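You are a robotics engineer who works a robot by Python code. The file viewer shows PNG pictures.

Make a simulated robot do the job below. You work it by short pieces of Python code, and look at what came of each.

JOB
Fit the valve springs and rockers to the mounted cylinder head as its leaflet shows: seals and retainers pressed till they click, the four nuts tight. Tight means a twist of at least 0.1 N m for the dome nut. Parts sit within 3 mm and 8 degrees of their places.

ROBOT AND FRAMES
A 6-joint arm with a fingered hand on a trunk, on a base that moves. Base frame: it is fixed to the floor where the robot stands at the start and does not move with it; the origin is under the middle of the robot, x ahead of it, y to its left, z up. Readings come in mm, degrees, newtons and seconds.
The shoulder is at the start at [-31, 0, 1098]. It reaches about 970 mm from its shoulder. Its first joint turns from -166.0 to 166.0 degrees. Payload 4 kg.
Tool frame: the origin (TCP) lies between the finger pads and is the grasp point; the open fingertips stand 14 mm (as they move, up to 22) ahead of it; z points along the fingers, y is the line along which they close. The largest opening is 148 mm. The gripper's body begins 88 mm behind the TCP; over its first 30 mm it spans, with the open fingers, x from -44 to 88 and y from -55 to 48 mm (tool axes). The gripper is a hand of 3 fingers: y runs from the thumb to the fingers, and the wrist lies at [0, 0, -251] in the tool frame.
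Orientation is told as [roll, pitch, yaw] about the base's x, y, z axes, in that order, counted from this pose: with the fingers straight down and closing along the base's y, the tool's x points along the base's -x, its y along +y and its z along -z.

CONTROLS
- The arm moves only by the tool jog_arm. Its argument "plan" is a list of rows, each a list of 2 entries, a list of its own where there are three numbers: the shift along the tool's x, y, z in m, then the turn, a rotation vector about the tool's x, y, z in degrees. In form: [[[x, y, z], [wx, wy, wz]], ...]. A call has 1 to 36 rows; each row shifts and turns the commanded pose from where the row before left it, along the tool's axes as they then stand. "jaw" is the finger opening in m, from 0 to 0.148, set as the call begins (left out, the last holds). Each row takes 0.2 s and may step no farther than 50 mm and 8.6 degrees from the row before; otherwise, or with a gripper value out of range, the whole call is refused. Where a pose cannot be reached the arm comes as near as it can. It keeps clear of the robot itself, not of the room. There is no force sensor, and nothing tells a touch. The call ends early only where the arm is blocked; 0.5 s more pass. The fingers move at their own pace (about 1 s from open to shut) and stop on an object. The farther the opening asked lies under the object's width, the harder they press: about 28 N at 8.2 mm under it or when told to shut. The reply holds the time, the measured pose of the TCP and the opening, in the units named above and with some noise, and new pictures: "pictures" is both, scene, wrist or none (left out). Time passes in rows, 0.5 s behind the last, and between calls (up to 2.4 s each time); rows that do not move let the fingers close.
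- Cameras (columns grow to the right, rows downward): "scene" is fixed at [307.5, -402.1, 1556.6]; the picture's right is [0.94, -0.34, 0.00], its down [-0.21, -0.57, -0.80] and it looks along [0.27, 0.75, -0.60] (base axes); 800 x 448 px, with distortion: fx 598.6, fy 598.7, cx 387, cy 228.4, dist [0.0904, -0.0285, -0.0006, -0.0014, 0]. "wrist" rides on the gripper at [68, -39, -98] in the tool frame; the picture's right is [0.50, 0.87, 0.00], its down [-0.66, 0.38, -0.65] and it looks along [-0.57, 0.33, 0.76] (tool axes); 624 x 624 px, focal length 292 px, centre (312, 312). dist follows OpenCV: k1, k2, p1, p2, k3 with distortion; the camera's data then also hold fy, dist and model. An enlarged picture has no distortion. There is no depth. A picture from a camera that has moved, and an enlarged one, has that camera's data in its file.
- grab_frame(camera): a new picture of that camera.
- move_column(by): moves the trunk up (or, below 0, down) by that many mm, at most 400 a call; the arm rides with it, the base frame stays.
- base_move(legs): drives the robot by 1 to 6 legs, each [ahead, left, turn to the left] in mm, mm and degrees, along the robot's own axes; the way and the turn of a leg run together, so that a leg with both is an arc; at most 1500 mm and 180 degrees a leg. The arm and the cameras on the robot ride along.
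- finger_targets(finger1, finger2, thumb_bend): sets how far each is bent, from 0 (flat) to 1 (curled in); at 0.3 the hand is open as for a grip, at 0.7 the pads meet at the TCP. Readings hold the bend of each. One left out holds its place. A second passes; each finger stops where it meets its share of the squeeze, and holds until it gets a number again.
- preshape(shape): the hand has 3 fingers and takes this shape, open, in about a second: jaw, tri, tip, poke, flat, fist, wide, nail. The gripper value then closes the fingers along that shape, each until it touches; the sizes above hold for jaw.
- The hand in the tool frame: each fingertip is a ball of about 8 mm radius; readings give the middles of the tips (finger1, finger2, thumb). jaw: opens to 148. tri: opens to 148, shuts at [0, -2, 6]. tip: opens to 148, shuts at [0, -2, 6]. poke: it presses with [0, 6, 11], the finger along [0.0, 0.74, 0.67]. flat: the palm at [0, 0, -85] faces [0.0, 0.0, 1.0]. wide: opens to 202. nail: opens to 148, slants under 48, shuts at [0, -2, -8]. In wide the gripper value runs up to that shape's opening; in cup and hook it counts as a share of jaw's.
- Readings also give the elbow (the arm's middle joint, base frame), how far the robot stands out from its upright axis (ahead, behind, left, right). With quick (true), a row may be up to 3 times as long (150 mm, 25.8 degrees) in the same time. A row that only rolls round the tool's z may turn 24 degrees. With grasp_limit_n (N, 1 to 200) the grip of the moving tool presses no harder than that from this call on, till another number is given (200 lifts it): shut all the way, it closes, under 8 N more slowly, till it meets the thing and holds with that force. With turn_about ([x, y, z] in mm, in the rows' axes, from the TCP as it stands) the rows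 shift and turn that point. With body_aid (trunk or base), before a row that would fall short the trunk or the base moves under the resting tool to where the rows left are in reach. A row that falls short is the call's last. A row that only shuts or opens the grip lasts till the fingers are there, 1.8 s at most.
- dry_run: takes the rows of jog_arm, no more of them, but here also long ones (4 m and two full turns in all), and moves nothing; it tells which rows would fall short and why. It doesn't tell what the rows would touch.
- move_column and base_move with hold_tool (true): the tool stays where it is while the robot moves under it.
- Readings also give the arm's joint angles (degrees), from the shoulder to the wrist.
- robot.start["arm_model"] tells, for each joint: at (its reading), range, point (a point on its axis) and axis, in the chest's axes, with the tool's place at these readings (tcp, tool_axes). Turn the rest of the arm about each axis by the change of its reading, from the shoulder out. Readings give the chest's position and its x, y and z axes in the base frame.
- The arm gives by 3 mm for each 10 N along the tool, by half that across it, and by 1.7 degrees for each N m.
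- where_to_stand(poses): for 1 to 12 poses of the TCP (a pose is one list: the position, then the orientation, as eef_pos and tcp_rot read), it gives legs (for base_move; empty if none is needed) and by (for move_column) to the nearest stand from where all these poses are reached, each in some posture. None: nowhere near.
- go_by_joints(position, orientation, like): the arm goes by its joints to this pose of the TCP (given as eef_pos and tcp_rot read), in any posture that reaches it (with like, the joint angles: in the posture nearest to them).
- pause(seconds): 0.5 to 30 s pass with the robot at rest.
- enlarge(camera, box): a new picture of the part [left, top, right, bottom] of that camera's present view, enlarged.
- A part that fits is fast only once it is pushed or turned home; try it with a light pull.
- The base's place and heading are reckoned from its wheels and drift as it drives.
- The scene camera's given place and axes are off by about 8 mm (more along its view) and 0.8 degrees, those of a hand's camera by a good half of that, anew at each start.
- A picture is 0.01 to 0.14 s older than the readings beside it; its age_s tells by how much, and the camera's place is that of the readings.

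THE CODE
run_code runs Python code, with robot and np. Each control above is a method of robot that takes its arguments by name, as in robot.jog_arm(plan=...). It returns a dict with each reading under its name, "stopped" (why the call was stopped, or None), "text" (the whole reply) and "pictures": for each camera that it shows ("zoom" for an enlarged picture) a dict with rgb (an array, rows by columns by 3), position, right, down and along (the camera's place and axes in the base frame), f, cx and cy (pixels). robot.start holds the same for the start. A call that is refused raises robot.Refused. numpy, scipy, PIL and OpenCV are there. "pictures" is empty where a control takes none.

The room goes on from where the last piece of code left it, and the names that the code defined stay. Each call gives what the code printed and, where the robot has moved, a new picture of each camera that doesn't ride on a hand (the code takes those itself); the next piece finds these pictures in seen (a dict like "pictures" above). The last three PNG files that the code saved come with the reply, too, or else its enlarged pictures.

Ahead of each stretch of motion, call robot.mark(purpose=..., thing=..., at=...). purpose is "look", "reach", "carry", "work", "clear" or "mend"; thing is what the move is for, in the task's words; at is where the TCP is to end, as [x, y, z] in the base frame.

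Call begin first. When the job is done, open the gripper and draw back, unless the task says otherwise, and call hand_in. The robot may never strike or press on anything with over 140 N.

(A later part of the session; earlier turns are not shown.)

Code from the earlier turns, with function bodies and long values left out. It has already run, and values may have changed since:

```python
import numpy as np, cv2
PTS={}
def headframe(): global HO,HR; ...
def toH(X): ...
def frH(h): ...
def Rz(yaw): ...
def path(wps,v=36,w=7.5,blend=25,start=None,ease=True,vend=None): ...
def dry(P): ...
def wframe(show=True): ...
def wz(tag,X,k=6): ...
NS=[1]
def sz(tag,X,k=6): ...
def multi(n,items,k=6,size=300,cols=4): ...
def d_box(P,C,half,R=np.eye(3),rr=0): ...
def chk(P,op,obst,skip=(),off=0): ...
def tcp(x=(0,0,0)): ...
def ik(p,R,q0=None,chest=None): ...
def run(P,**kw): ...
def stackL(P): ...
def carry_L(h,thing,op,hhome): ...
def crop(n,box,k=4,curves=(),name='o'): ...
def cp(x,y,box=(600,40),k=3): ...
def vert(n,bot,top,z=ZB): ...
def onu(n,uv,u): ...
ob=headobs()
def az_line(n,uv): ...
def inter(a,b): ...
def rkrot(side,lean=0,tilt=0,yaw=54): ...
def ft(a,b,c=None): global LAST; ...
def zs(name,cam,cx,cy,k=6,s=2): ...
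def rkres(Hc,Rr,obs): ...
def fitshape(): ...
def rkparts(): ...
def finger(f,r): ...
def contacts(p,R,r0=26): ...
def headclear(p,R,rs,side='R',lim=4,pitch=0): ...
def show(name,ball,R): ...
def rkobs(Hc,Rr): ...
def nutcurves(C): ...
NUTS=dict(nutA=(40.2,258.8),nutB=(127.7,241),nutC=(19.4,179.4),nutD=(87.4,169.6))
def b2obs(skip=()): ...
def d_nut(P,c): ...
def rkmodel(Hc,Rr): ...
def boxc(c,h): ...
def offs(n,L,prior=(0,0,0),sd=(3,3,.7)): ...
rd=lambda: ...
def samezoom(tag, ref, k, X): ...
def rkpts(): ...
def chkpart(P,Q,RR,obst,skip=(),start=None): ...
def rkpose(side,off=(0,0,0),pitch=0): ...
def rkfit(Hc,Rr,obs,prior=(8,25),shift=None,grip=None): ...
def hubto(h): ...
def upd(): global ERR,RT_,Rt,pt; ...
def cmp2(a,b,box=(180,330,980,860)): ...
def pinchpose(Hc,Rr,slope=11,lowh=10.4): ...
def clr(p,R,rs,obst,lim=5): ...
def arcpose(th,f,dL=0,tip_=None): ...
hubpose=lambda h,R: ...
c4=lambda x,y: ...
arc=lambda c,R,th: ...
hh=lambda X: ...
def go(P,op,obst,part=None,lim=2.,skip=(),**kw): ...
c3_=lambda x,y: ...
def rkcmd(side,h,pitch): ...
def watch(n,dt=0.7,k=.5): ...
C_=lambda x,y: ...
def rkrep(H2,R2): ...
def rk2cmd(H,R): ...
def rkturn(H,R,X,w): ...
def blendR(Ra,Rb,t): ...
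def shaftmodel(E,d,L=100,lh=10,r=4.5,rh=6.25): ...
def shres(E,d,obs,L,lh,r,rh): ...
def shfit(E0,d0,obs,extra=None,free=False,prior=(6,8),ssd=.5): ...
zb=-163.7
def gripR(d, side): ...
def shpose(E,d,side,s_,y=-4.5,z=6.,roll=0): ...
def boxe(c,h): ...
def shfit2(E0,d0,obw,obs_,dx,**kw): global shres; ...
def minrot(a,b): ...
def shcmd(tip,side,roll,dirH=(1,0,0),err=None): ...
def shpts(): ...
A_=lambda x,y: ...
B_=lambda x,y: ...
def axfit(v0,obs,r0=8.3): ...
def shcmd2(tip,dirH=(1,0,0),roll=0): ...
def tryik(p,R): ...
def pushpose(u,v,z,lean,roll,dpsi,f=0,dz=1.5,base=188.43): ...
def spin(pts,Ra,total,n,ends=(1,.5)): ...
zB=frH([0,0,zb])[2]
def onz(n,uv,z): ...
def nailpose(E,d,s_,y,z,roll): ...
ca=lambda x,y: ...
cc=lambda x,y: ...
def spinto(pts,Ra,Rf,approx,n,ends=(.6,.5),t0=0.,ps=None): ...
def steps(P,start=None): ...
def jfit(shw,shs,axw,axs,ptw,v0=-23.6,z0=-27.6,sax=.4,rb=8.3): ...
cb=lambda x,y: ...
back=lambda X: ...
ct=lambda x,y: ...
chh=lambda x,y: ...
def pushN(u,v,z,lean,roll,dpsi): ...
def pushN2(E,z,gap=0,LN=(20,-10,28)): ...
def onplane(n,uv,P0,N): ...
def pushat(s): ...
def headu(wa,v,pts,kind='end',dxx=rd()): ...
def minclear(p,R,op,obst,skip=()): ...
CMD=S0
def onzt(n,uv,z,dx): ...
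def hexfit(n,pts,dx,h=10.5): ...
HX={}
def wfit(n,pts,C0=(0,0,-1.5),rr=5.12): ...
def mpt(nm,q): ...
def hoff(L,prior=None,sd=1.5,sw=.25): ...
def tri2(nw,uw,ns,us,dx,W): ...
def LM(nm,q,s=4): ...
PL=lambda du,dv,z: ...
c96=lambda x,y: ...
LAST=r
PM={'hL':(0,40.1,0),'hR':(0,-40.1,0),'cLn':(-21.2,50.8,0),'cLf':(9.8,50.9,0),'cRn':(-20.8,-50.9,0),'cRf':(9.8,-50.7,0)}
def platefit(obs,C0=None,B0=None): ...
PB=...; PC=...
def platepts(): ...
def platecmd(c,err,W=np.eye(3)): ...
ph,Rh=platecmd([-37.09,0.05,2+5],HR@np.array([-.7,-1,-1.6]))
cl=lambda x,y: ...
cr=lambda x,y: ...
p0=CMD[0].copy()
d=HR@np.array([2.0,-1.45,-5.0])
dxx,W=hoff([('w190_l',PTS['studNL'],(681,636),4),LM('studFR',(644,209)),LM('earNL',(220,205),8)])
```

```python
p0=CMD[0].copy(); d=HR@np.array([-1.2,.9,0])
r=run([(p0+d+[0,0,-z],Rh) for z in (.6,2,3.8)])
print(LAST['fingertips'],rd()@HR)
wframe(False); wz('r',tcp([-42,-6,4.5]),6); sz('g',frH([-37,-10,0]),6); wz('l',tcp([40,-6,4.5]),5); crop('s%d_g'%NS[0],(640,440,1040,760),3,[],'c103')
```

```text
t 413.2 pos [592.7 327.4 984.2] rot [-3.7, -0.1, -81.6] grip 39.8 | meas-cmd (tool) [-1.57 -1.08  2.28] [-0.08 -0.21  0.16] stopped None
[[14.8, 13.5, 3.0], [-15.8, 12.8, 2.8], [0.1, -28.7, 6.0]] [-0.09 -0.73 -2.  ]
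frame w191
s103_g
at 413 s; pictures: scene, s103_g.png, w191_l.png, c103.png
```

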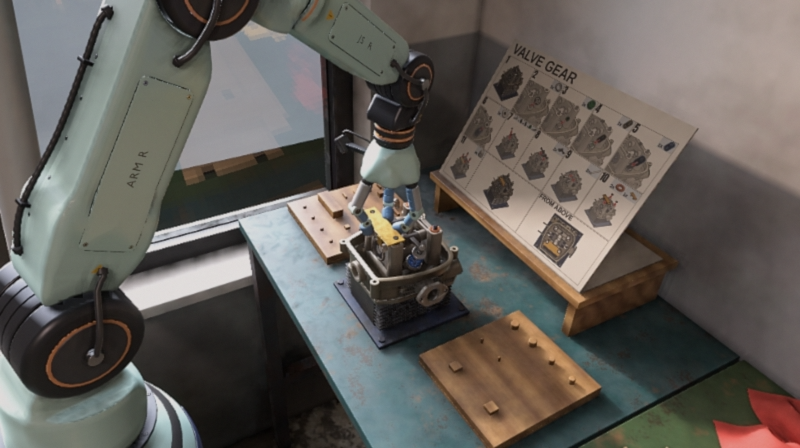

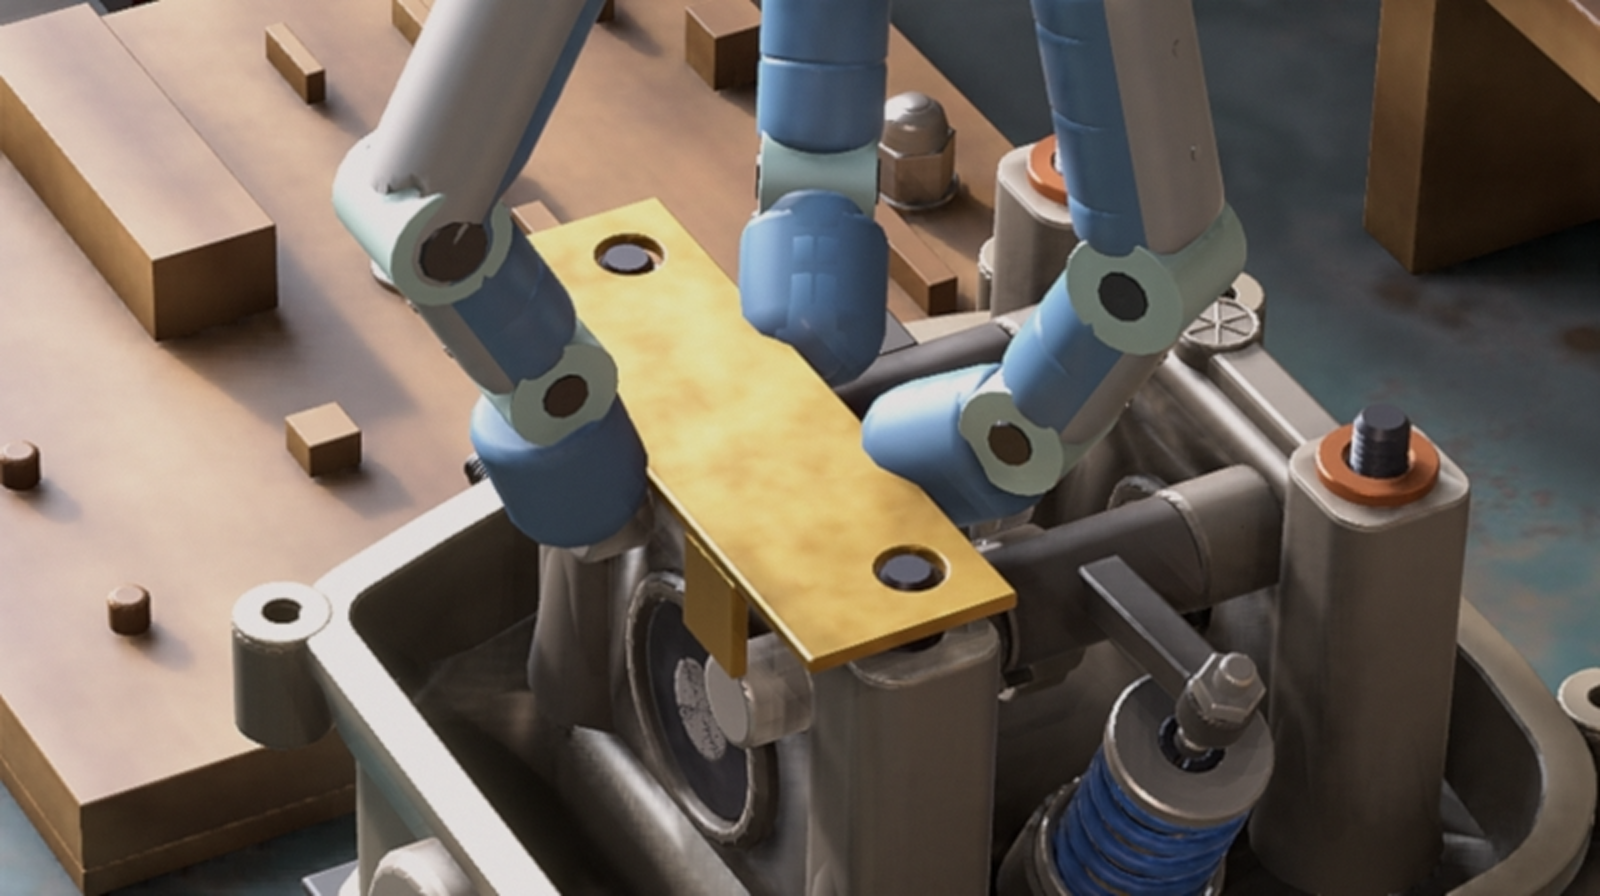

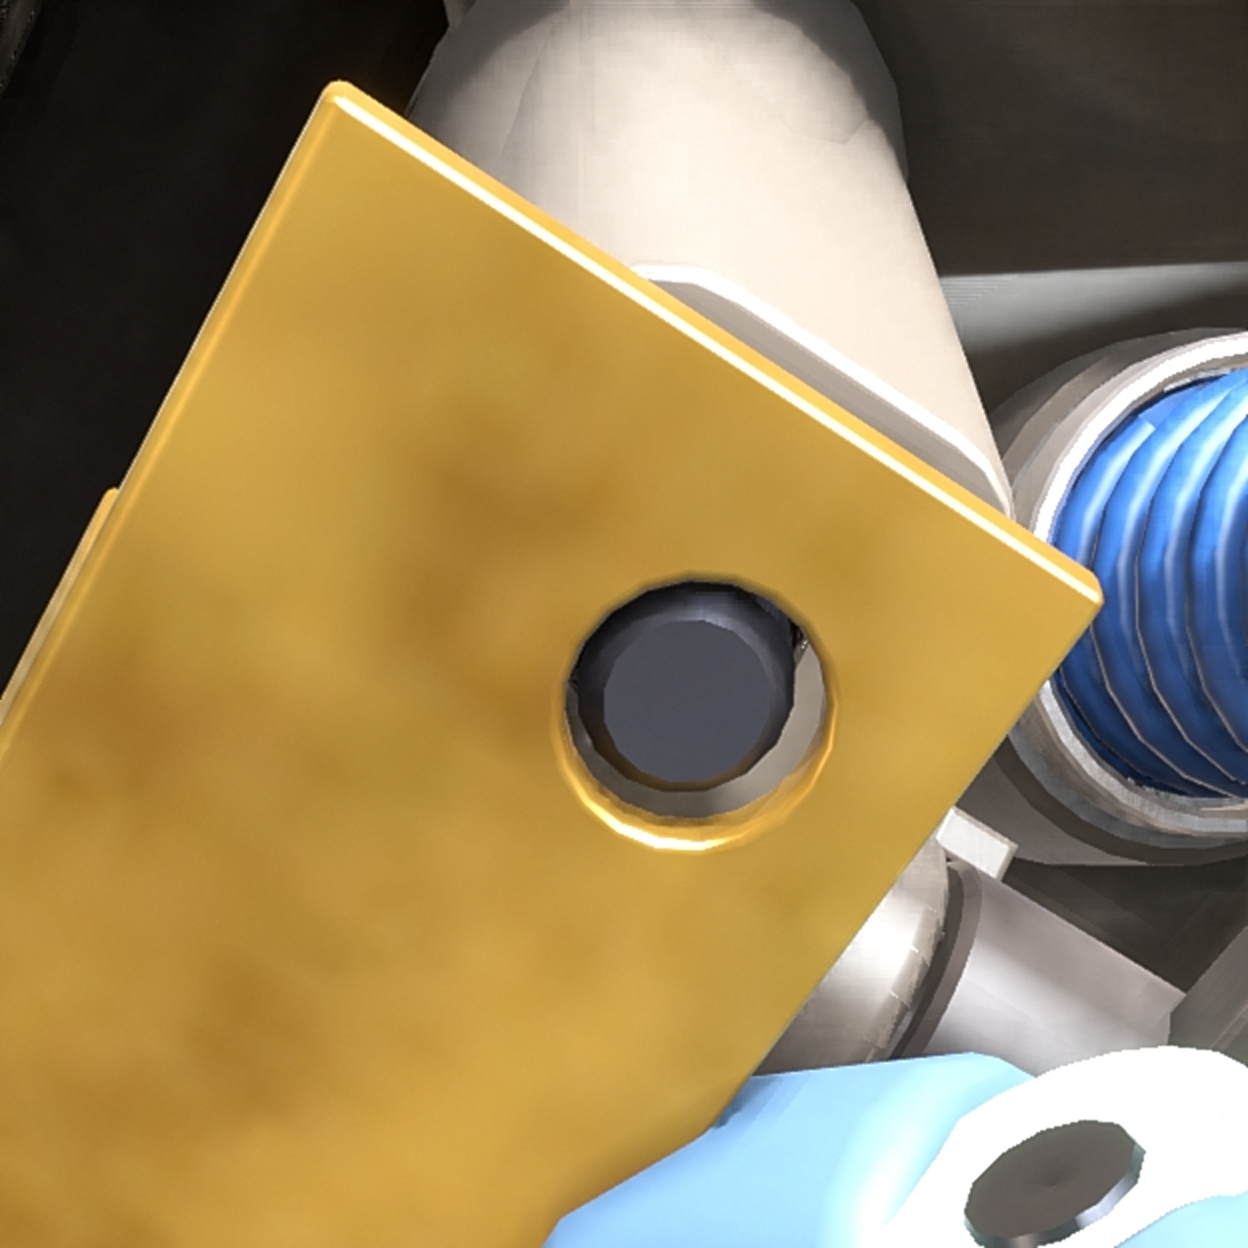

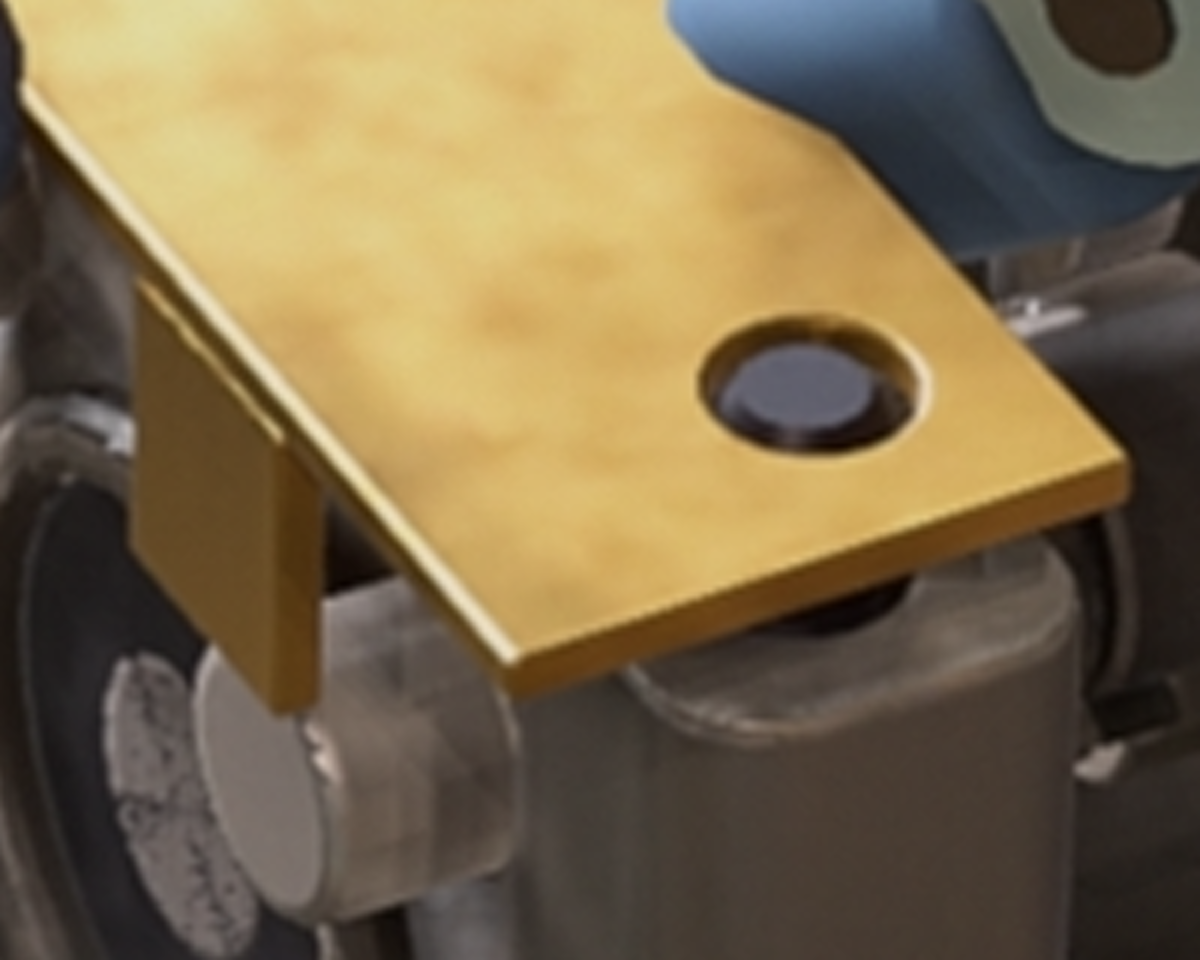

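```python
p0=CMD[0].copy(); d=HR@np.array([-.7,.15,0])
r=run([(p0+d+[0,0,-z],Rh) for z in (1,3,5.5,8,9)])
print(LAST['fingertips'],rd()@HR)
wframe(False); sz('g',frH([-37,-10,0]),6); wz('l',tcp([40,-6,4.5]),5); crop('s%d_g'%NS[0],(640,480,1040,800),3,[np.array([frH([-58,-50.8,-9]),frH([-27.3,-50.8,-9])])],'c104')
```

```text
t 414.3 pos [591.6 328.5 977.4] rot [-3.8, -0.1, -81.6] grip 39.8 | meas-cmd (tool) [-0.47 -1.45  0.1 ] [ 0.02 -0.21  0.16] stopped None
[[14.8, 12.5, 2.4], [-14.9, 12.8, 2.0], [0.1, -28.7, 6.0]] [-0.31  0.37  0.2 ]
frame w192
s104_g
at 414 s; pictures: scene, s104_g.png, w192_l.png, c104.png
```

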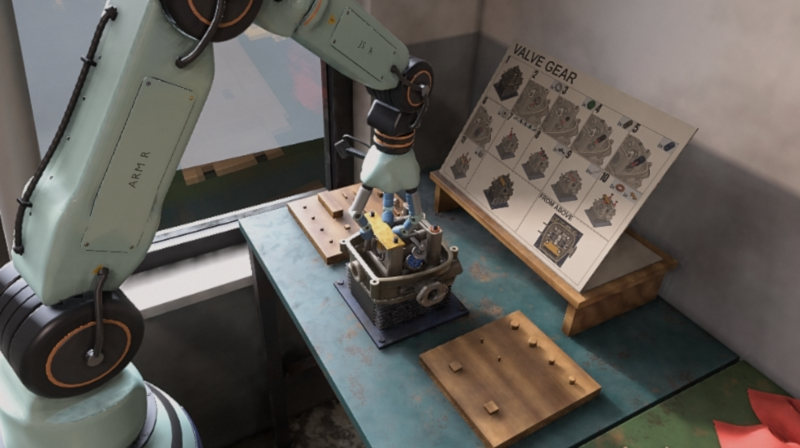

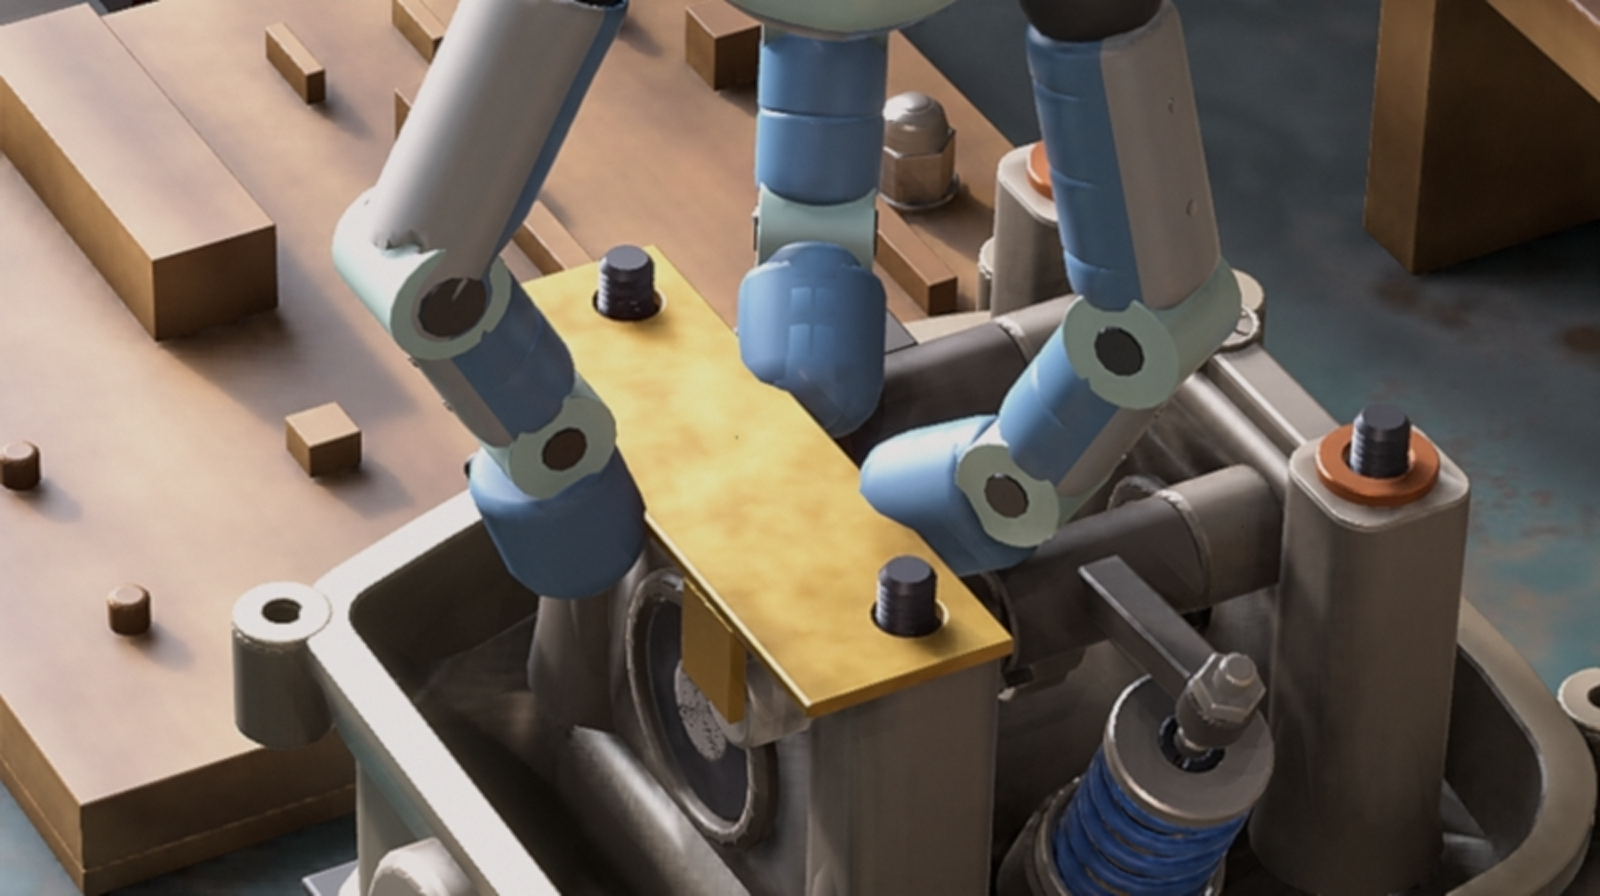

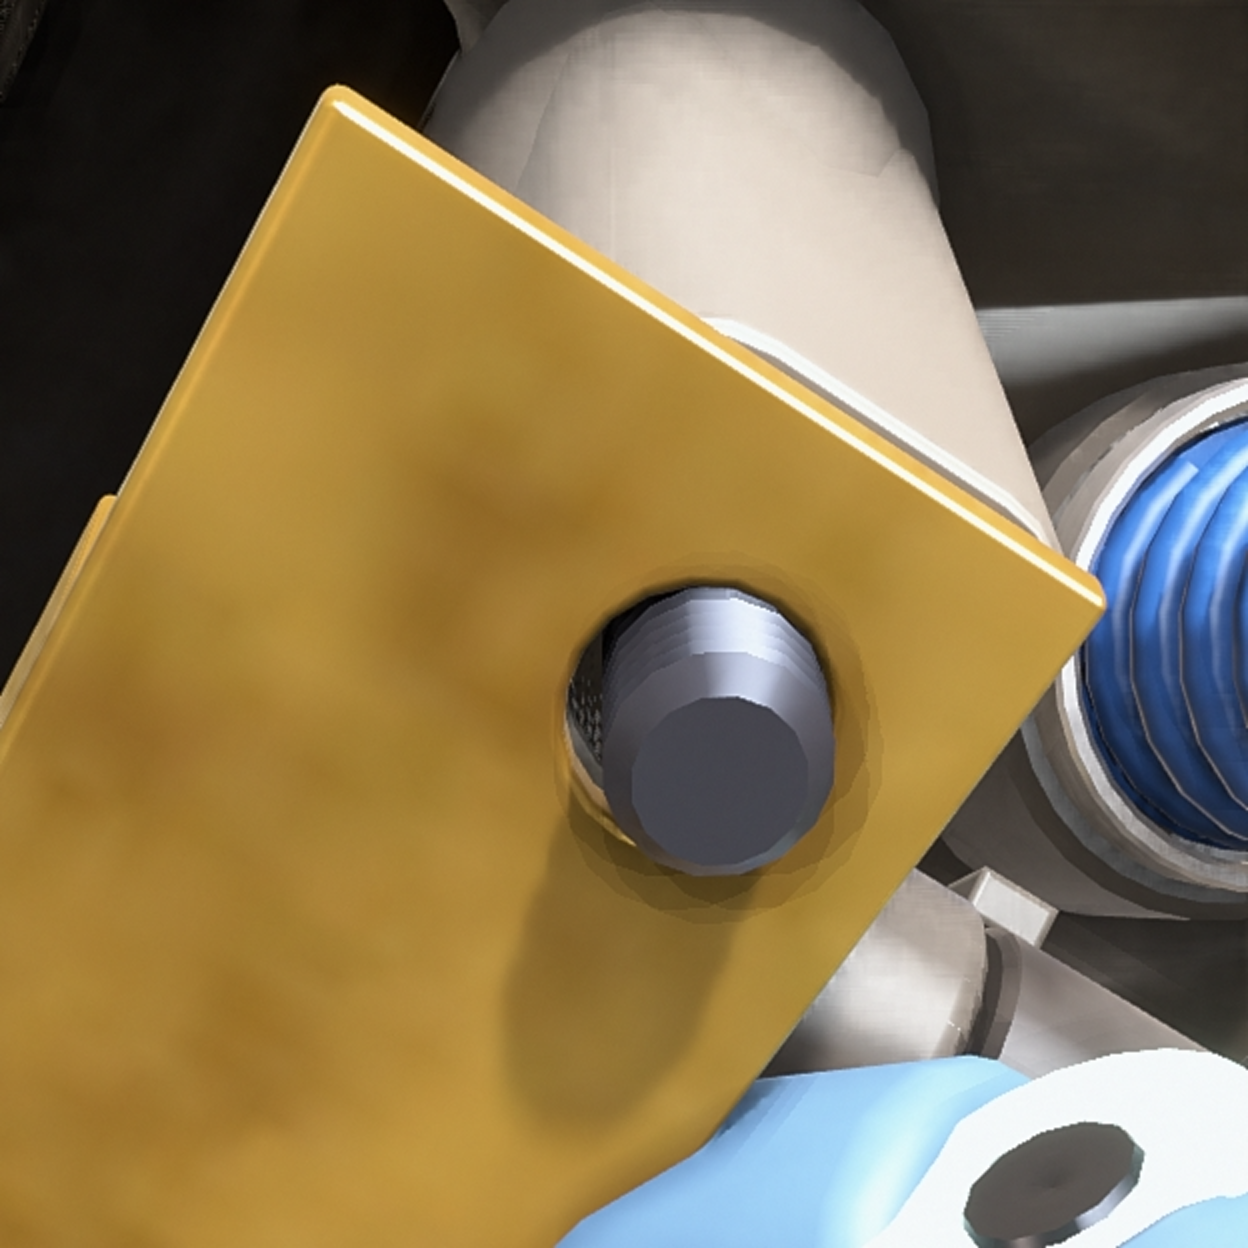

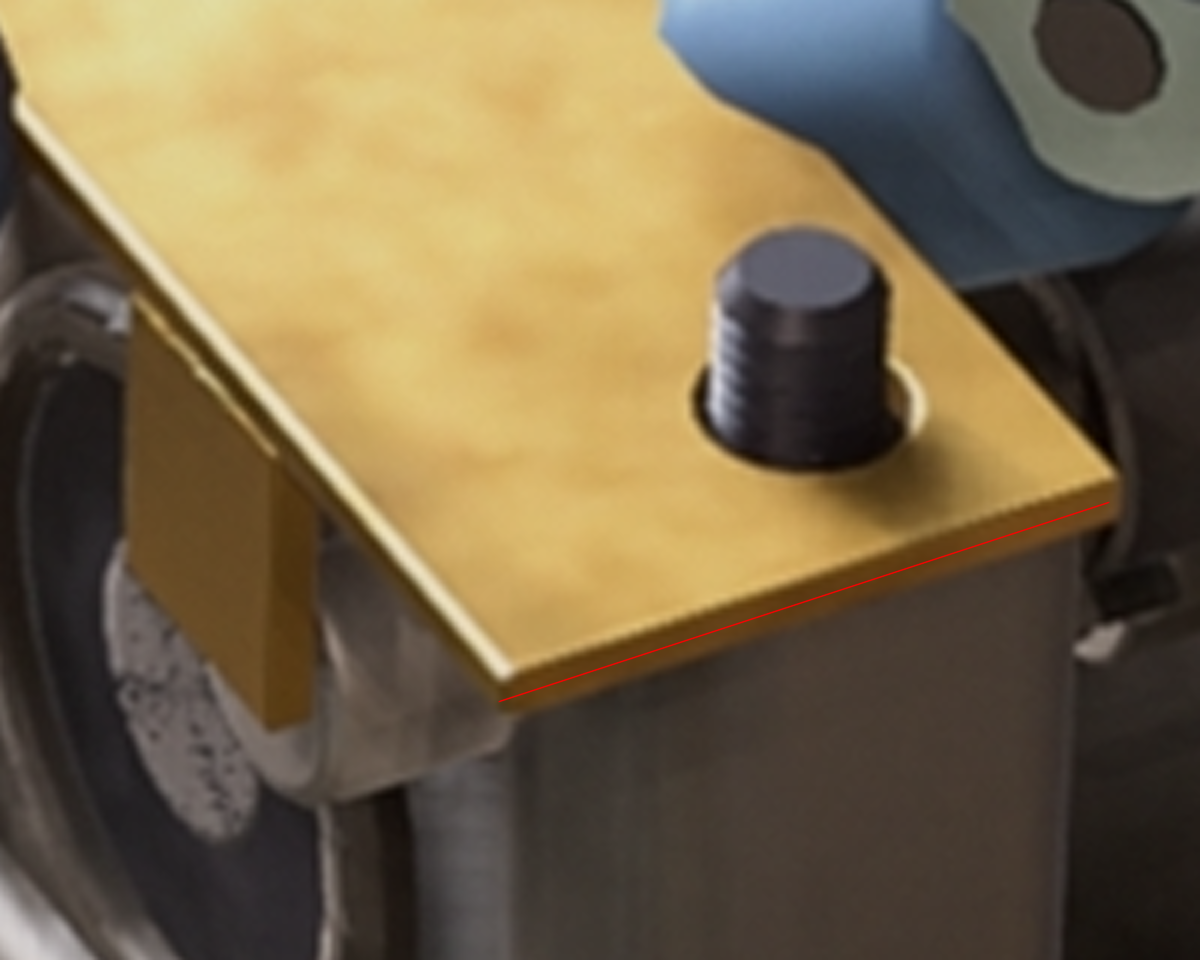

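```python
p0=CMD[0].copy()
robot.mark(purpose='clear',thing='yellow plate',at=(p0+[0,0,30]).round(0).tolist())
r=run([(p0+[0,0,z],Rh) for z in (.3,1.5,4,13,30)],jaw=0.050)
print(LAST['fingertips'],rd()@HR)
sz('g',frH([-37,-10,0]),6); crop('s%d_g'%NS[0],(640,480,1040,800),3,[np.array([frH([-58,-50.8,-9]),frH([-27.3,-50.8,-9])])],'c105')
wframe()
```

```text
t 416.6 pos [ 590.6  327.1 1005.6] rot [-3.8, -0.1, -81.6] grip 49.6 | meas-cmd (tool) [-1.71 -2.52  1.97] [ 0.02 -0.21  0.16] stopped None
[[28.4, 17.3, 6.2], [-29.0, 16.5, 6.0], [-0.5, -33.1, 6.4]] [-1.51 -0.87 -1.6 ]
s105_g
frame w193
at 417 s; pictures: scene, s105_g.png, c105.png, w193.png
```

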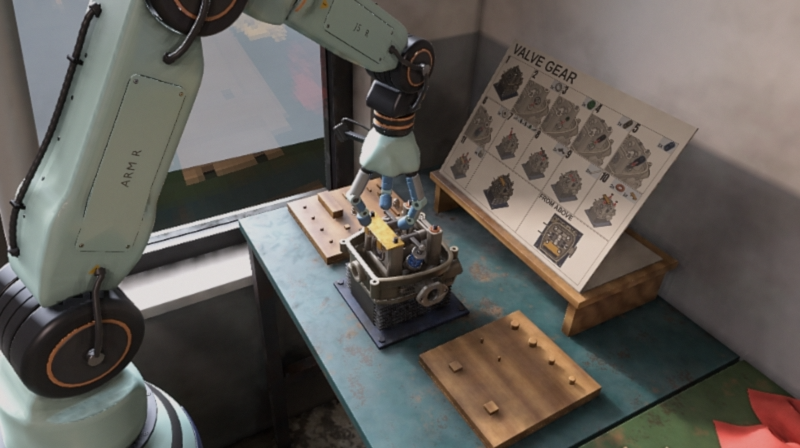

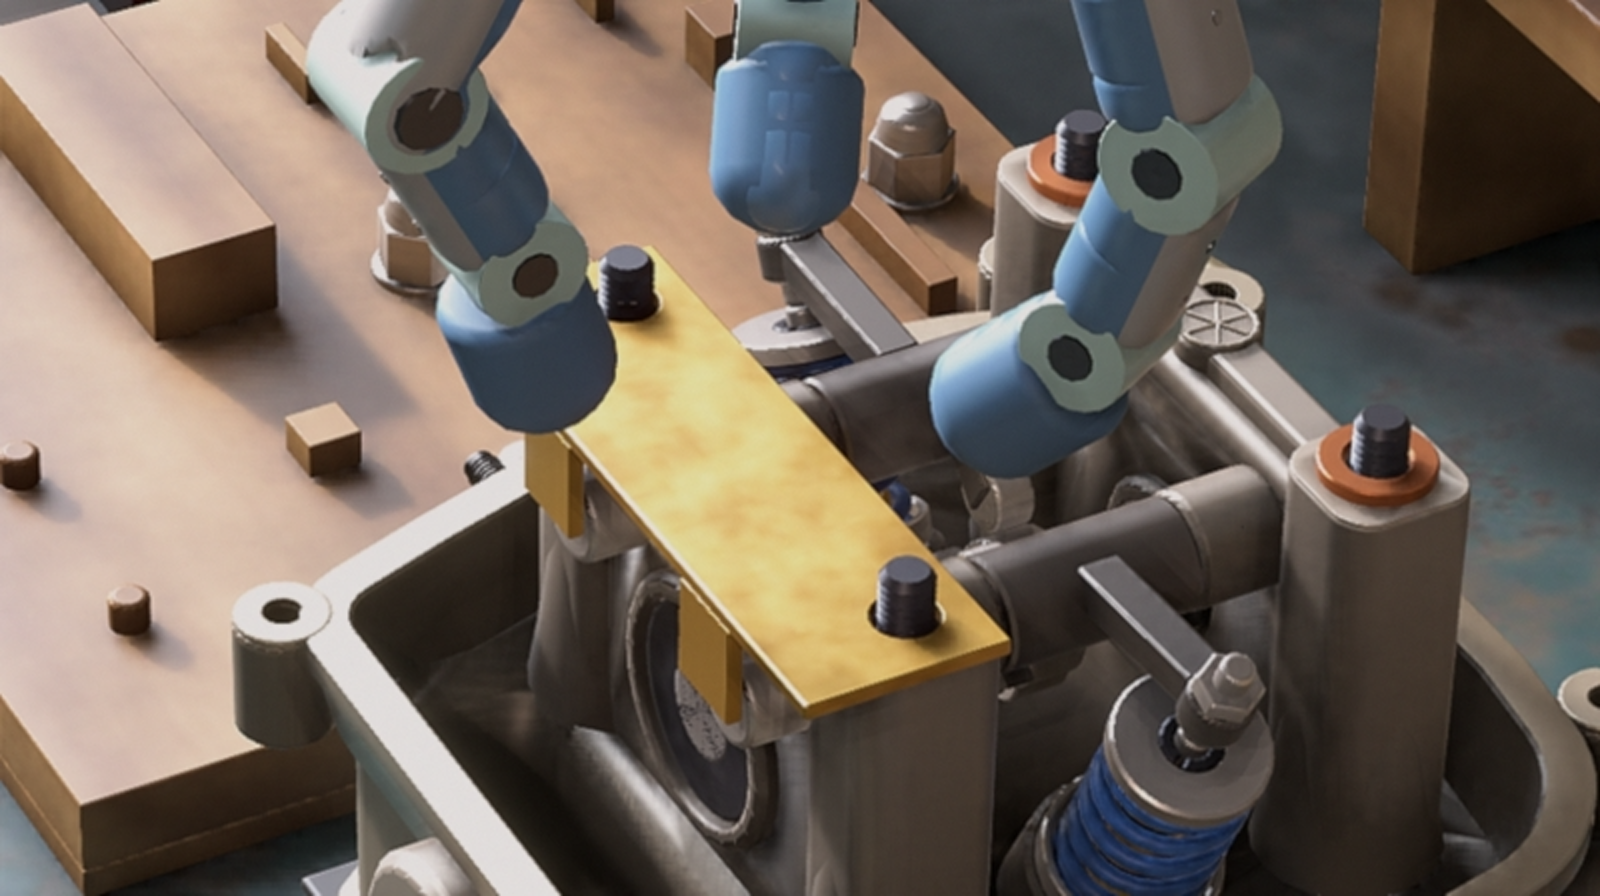

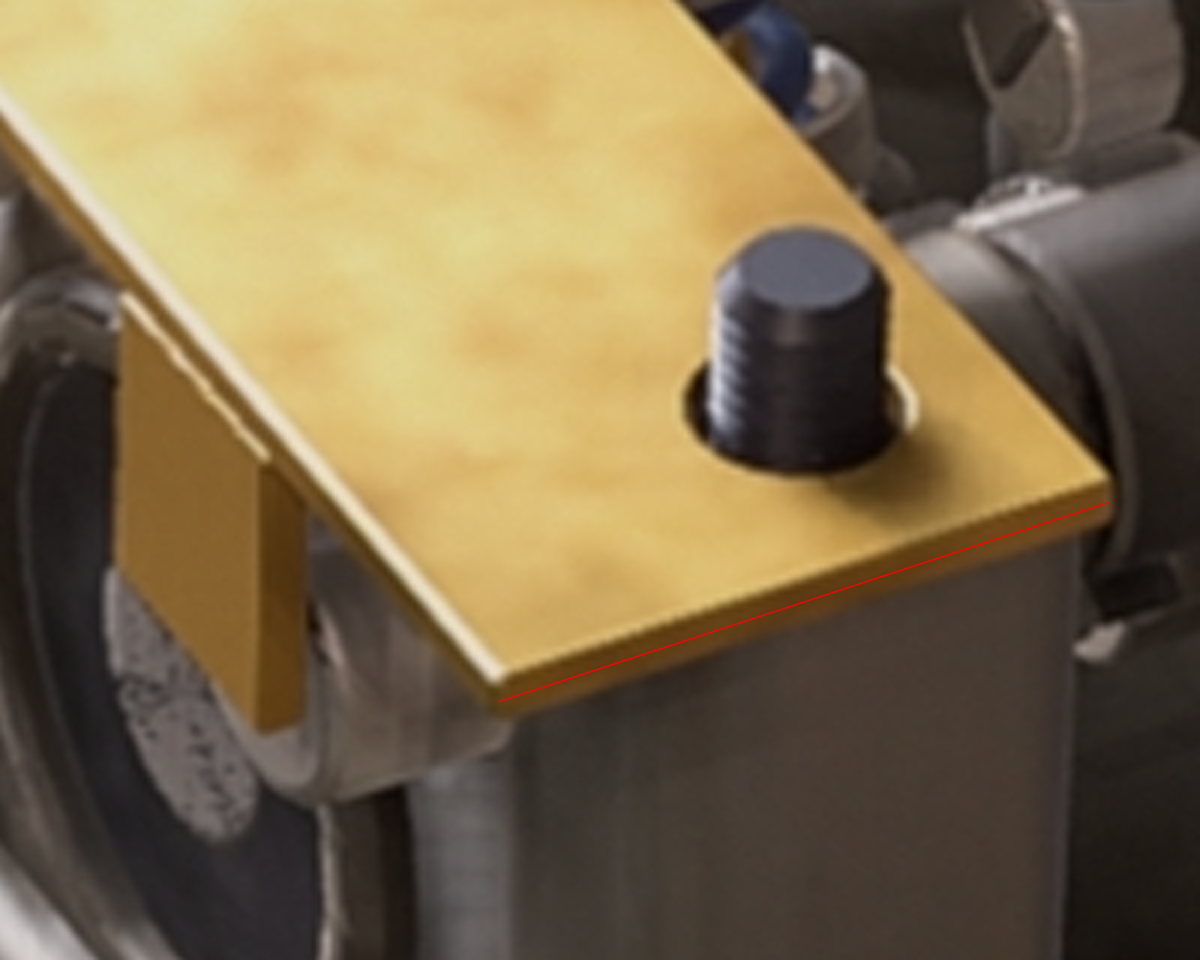

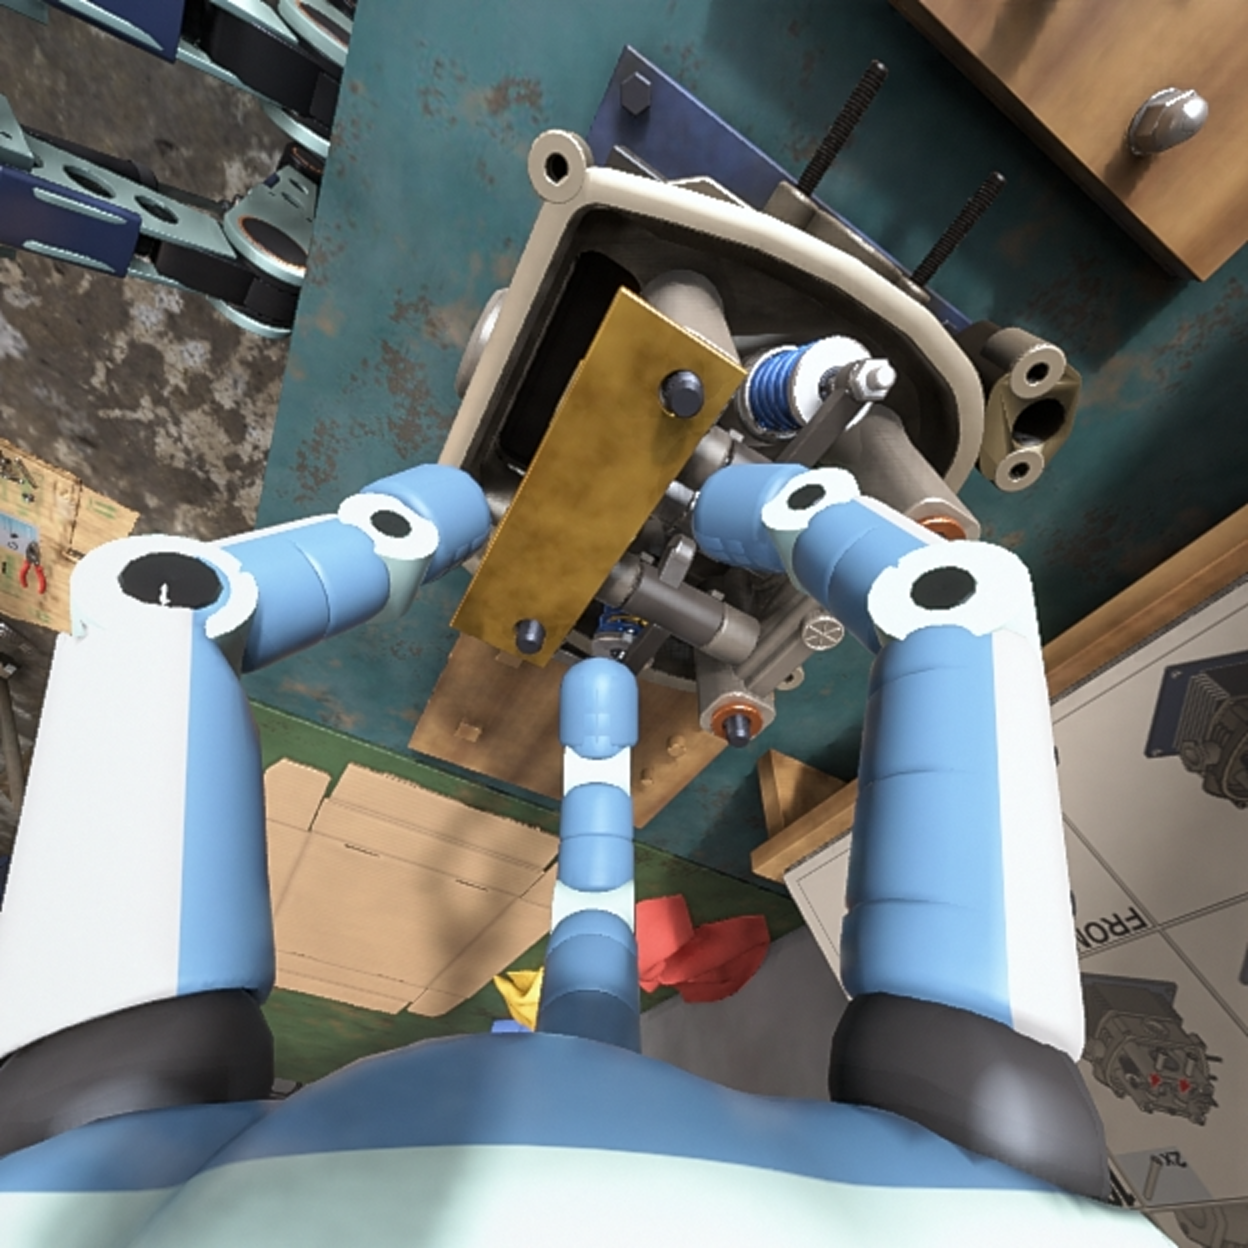

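```python
ob['plateH']=lambda P:d_box(toH(P),[-42.8,0,-9.3],[15.5,51,1.3]) if False else np.linalg.norm(np.maximum(np.abs(toH(P)-[-42.8,0,-9.3])-[15.5,51,1.3],0),axis=-1)
a=toH(onz('w188_r',(483,1213),zB+10.5)); b=toH(onz('w188_r',(612,1218),zB+10.5)); e=b-a; print('nutC edge',np.linalg.norm(e),'corner az',np.degrees(np.arctan2(e[1],e[0]))%60, (a+b)/2)
wz('d',frH([*NUTS['nutD'],zb+8]),6)
B2={**ob,**b2obs(('shaft1','shaft2','wash1','wash2','plate'))}
for nm in ('nutC','nutD','nutA','nutB'):
    p=frH([*NUTS[nm],zb+15.5]); print(nm,[(psi,)+minclear(p,Rz(psi),24,B2,(nm,'board2','table')) for psi in range(90,215,15)])
    print(ik(p,Rz(105),[-40,50,0,60,0,60,-150]))
for s_ in ('NR','NL','FR','FL'):
    p=PTS['stud'+s_]+[0,0,-8+15.5]; print(s_,min((minclear(p,Rz(psi),22,ob,('stud'+s_,'tower'+s_,'plateH','wall1','wall-1')),psi) for psi in range(0,360,6)),ik(p,Rz(105),[-20,30,0,90,0,50,-150]))
```

```text
nutC edge 7.862593346177553 corner az 25.812597013758218 [  16.86  182.67 -153.2 ]
nutC [(90, 1.4, 'blkE'), (105, 5.5, 'blk'), (120, 2.8, 'blkE'), (135, -1.3, 'blkE'), (150, -4.4, 'blkE'), (165, -4.5, 'blkE'), (180, -4.5, 'blkE'), (195, -2.6, 'blkE'), (210, 1.4, 'blkE')]
(array([ -39.8,   45.4,    0. ,   81.2,   -7.9,   46.7, -149.9]), 0.0)
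nutD [(90, 11.5, 'bar1'), (105, 9.1, 'bar1'), (120, 11.5, 'bar1'), (135, 14.8, 'bar2'), (150, 12.5, 'bar2'), (165, 13.4, 'bar2'), (180, 17.0, 'bar2'), (195, 18.8, 'bar1'), (210, 14.8, 'bar1')]
(array([ -35.9,   53. ,    0. ,   64.1,   -6.3,   55.7, -155.6]), 0.0)
nutA [(90, -4.5, 'bar1'), (105, -4.4, 'bar1'), (120, -1.0, 'bar1'), (135, 3.7, 'bar1'), (150, 0.4, 'adjblk1'), (165, -1.2, 'adjblk1'), (180, -2.9, 'bar1'), (195, -4.4, 'bar1'), (210, -4.5, 'bar1')]
(array([ -44.9,   54.8,    0. ,   62.4,   -7.6,   56.7, -146.1]), 0.0)
nutB [(90, -4.5, 'bar2'), (105, -4.5, 'bar2'), (120, -4.5, 'bar2'), (135, -3.9, 'bar2'), (150, -3.1, 'bar2'), (165, -3.0, 'bar2'), (180, -3.8, 'bar2'), (195, -4.5, 'bar2'), (210, -4.5, 'bar2')]
(array([ -39.5,   73. ,    0. ,   22.8,   -5.8,   77.3, -154.3]), 0.0)
NR ((11.8, 'bossNR'), 30) (array([ -20.8,   12.8,    0. ,  108.3,   -4.1,   50.5, -171.6]), 0.0)
NL ((11.7, 'bossNL'), 30) (array([ -30.6,   16.3,    0. ,  103.8,   -5.7,   52.3, -161. ]), 0.0)
FR ((11.9, 'bossFR'), 90) (array([ -19. ,   22.4,    0. ,   92.4,   -3.5,   56.8, -174.1]), 0.0)
FL ((11.8, 'bossFL'), 96) (array([ -27.5,   25.6,    0. ,   87.7,   -4.8,   58.9, -165. ]), 0.0)
at 417 s; pictures: w193_d.png
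```

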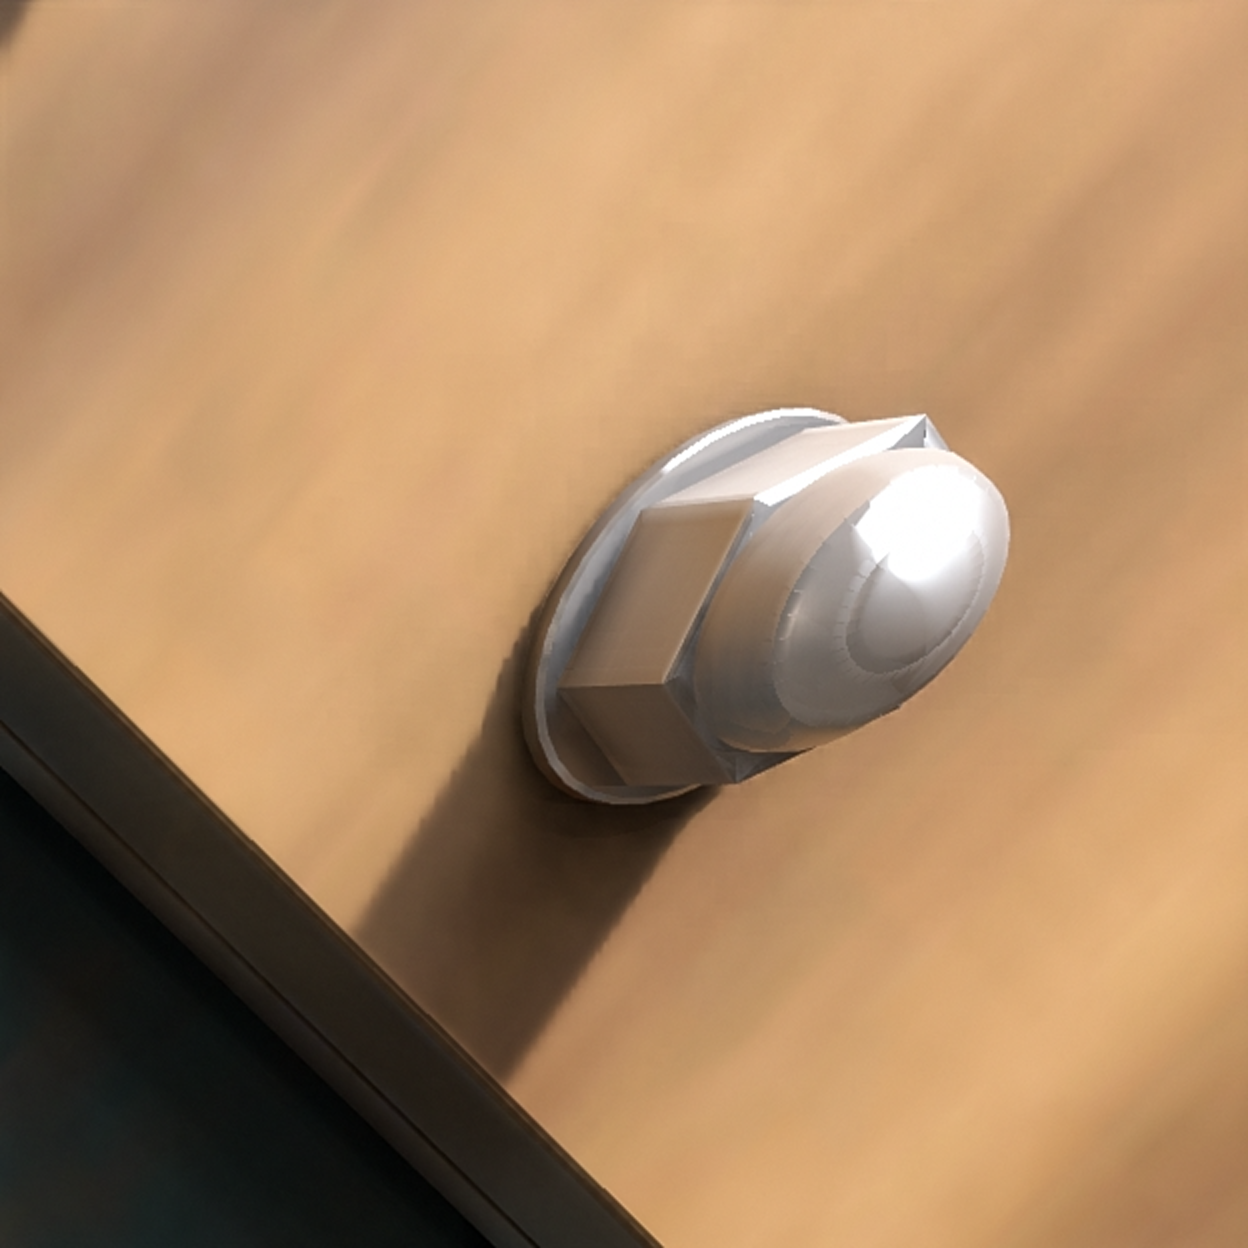

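```python
HX['nutD']=hexfit('w193_d',[(925,415),(753,502),(666,682),(737,783),(901,708)],rd())
psi=(HX['nutD'][3]+8.43)%60+60; psi=psi if psi>75 else psi+60; print(psi)
u,v=NUTS['nutD']; Rn=Rz(psi); ph=frH([u,v,zb+43])
pts=[CMD[0],frH([5,60,32]),frH([55,135,12]),frH([82,166,-55]),ph]
P=spinto(pts,CMD[1],Rn,-(psi+360-278.4),12,ends=(.7,.5),ps=[0,.25,.52,.78,1]); print(steps(P),[toH(p).round(0).tolist() for p,_ in P])
chk(P,50,B2); d=dry(P); print(ik(ph,Rn,[-36,53,0,64,-6,55,-150]))
```

```text
hex centre [ 86.32 169.83] R 8.07 corner az 56.1 rms 0.06
124.48292831412203
(np.float64(32.873191995704204), np.float64(18.39002224148719)) [[-25.0, 15.0, 28.0], [-12.0, 35.0, 31.0], [3.0, 58.0, 32.0], [20.0, 83.0, 30.0], [38.0, 110.0, 25.0], [53.0, 133.0, 14.0], [66.0, 149.0, -4.0], [75.0, 159.0, -28.0], [82.0, 166.0, -54.0], [86.0, 170.0, -80.0], [88.0, 170.0, -107.0], [87.0, 170.0, -121.0]]
rows 12 least clearance (16.5, 'studFL:f1.0', 2)
every row is in reach
(array([ -36.2,   50.6,    0. ,   64.1,   -6.2,   58.2, -175.1]), 0.0)
at 417 s; pictures: scene
```

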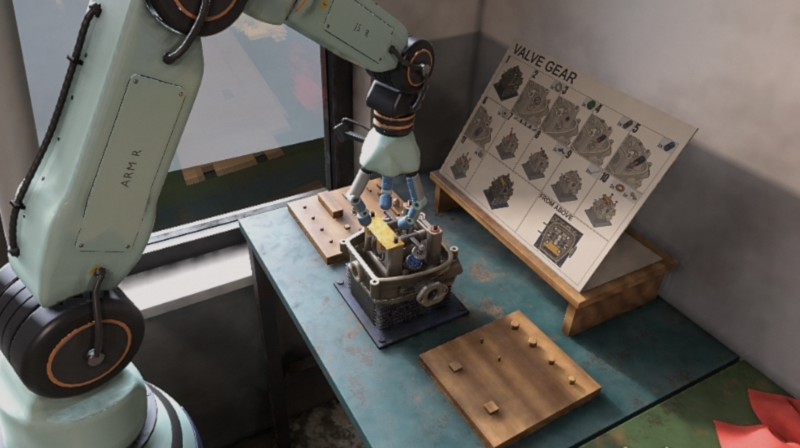

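```python
NUTS['nutD']=(87.0,169.7); u,v=NUTS['nutD']; Rn=Rz(304.5); ph=frH([u,v,zb+43])
wps=[(frH([0,55,33]),blendR(CMD[1],Rn,.3)),(frH([65,150,10]),blendR(CMD[1],Rn,.8)),(ph+[0,0,40],Rn),(ph,Rn)]
P=path(wps,v=36,blend=25); print([toH(p).round(0).tolist() for p,_ in P])
robot.mark(purpose='reach',thing='first dome nut',at=frH([u,v,zb+15.5]).round(0).tolist())
r=go(P,50,B2,lim=4,jaw=0.027)
print(LAST['fingertips'],rd()@HR,LAST['joint angles'])
wframe(); wz('a',frH([u,v,zb+8]),5)
```

```text
[[-28.0, 11.0, 26.0], [-11.0, 37.0, 30.0], [6.0, 64.0, 30.0], [25.0, 91.0, 24.0], [43.0, 118.0, 18.0], [60.0, 143.0, 9.0], [71.0, 156.0, -16.0], [79.0, 162.0, -47.0], [85.0, 168.0, -79.0], [87.0, 170.0, -109.0], [87.0, 170.0, -121.0]]
rows 11 least clearance (14.0, 'studFL:f1.0', 3)
t 419.2 pos [686.7 511.2 860.2] rot [0.1, -0.1, -55.8] grip 26.4 | meas-cmd (tool) [-0.75 -1.93  2.41] [-0.1 -0.1  0.3] stopped None
[[18.8, 10.6, 6.2], [-18.2, 11.0, 6.3], [-0.3, -20.6, 6.2]] [-0.27 -0.68 -2.21] [-36.2, 50.3, 0.0, 65.0, -6.4, 57.5, 5.3]
frame w194
at 419 s; pictures: scene, w194.png, w194_a.png
```

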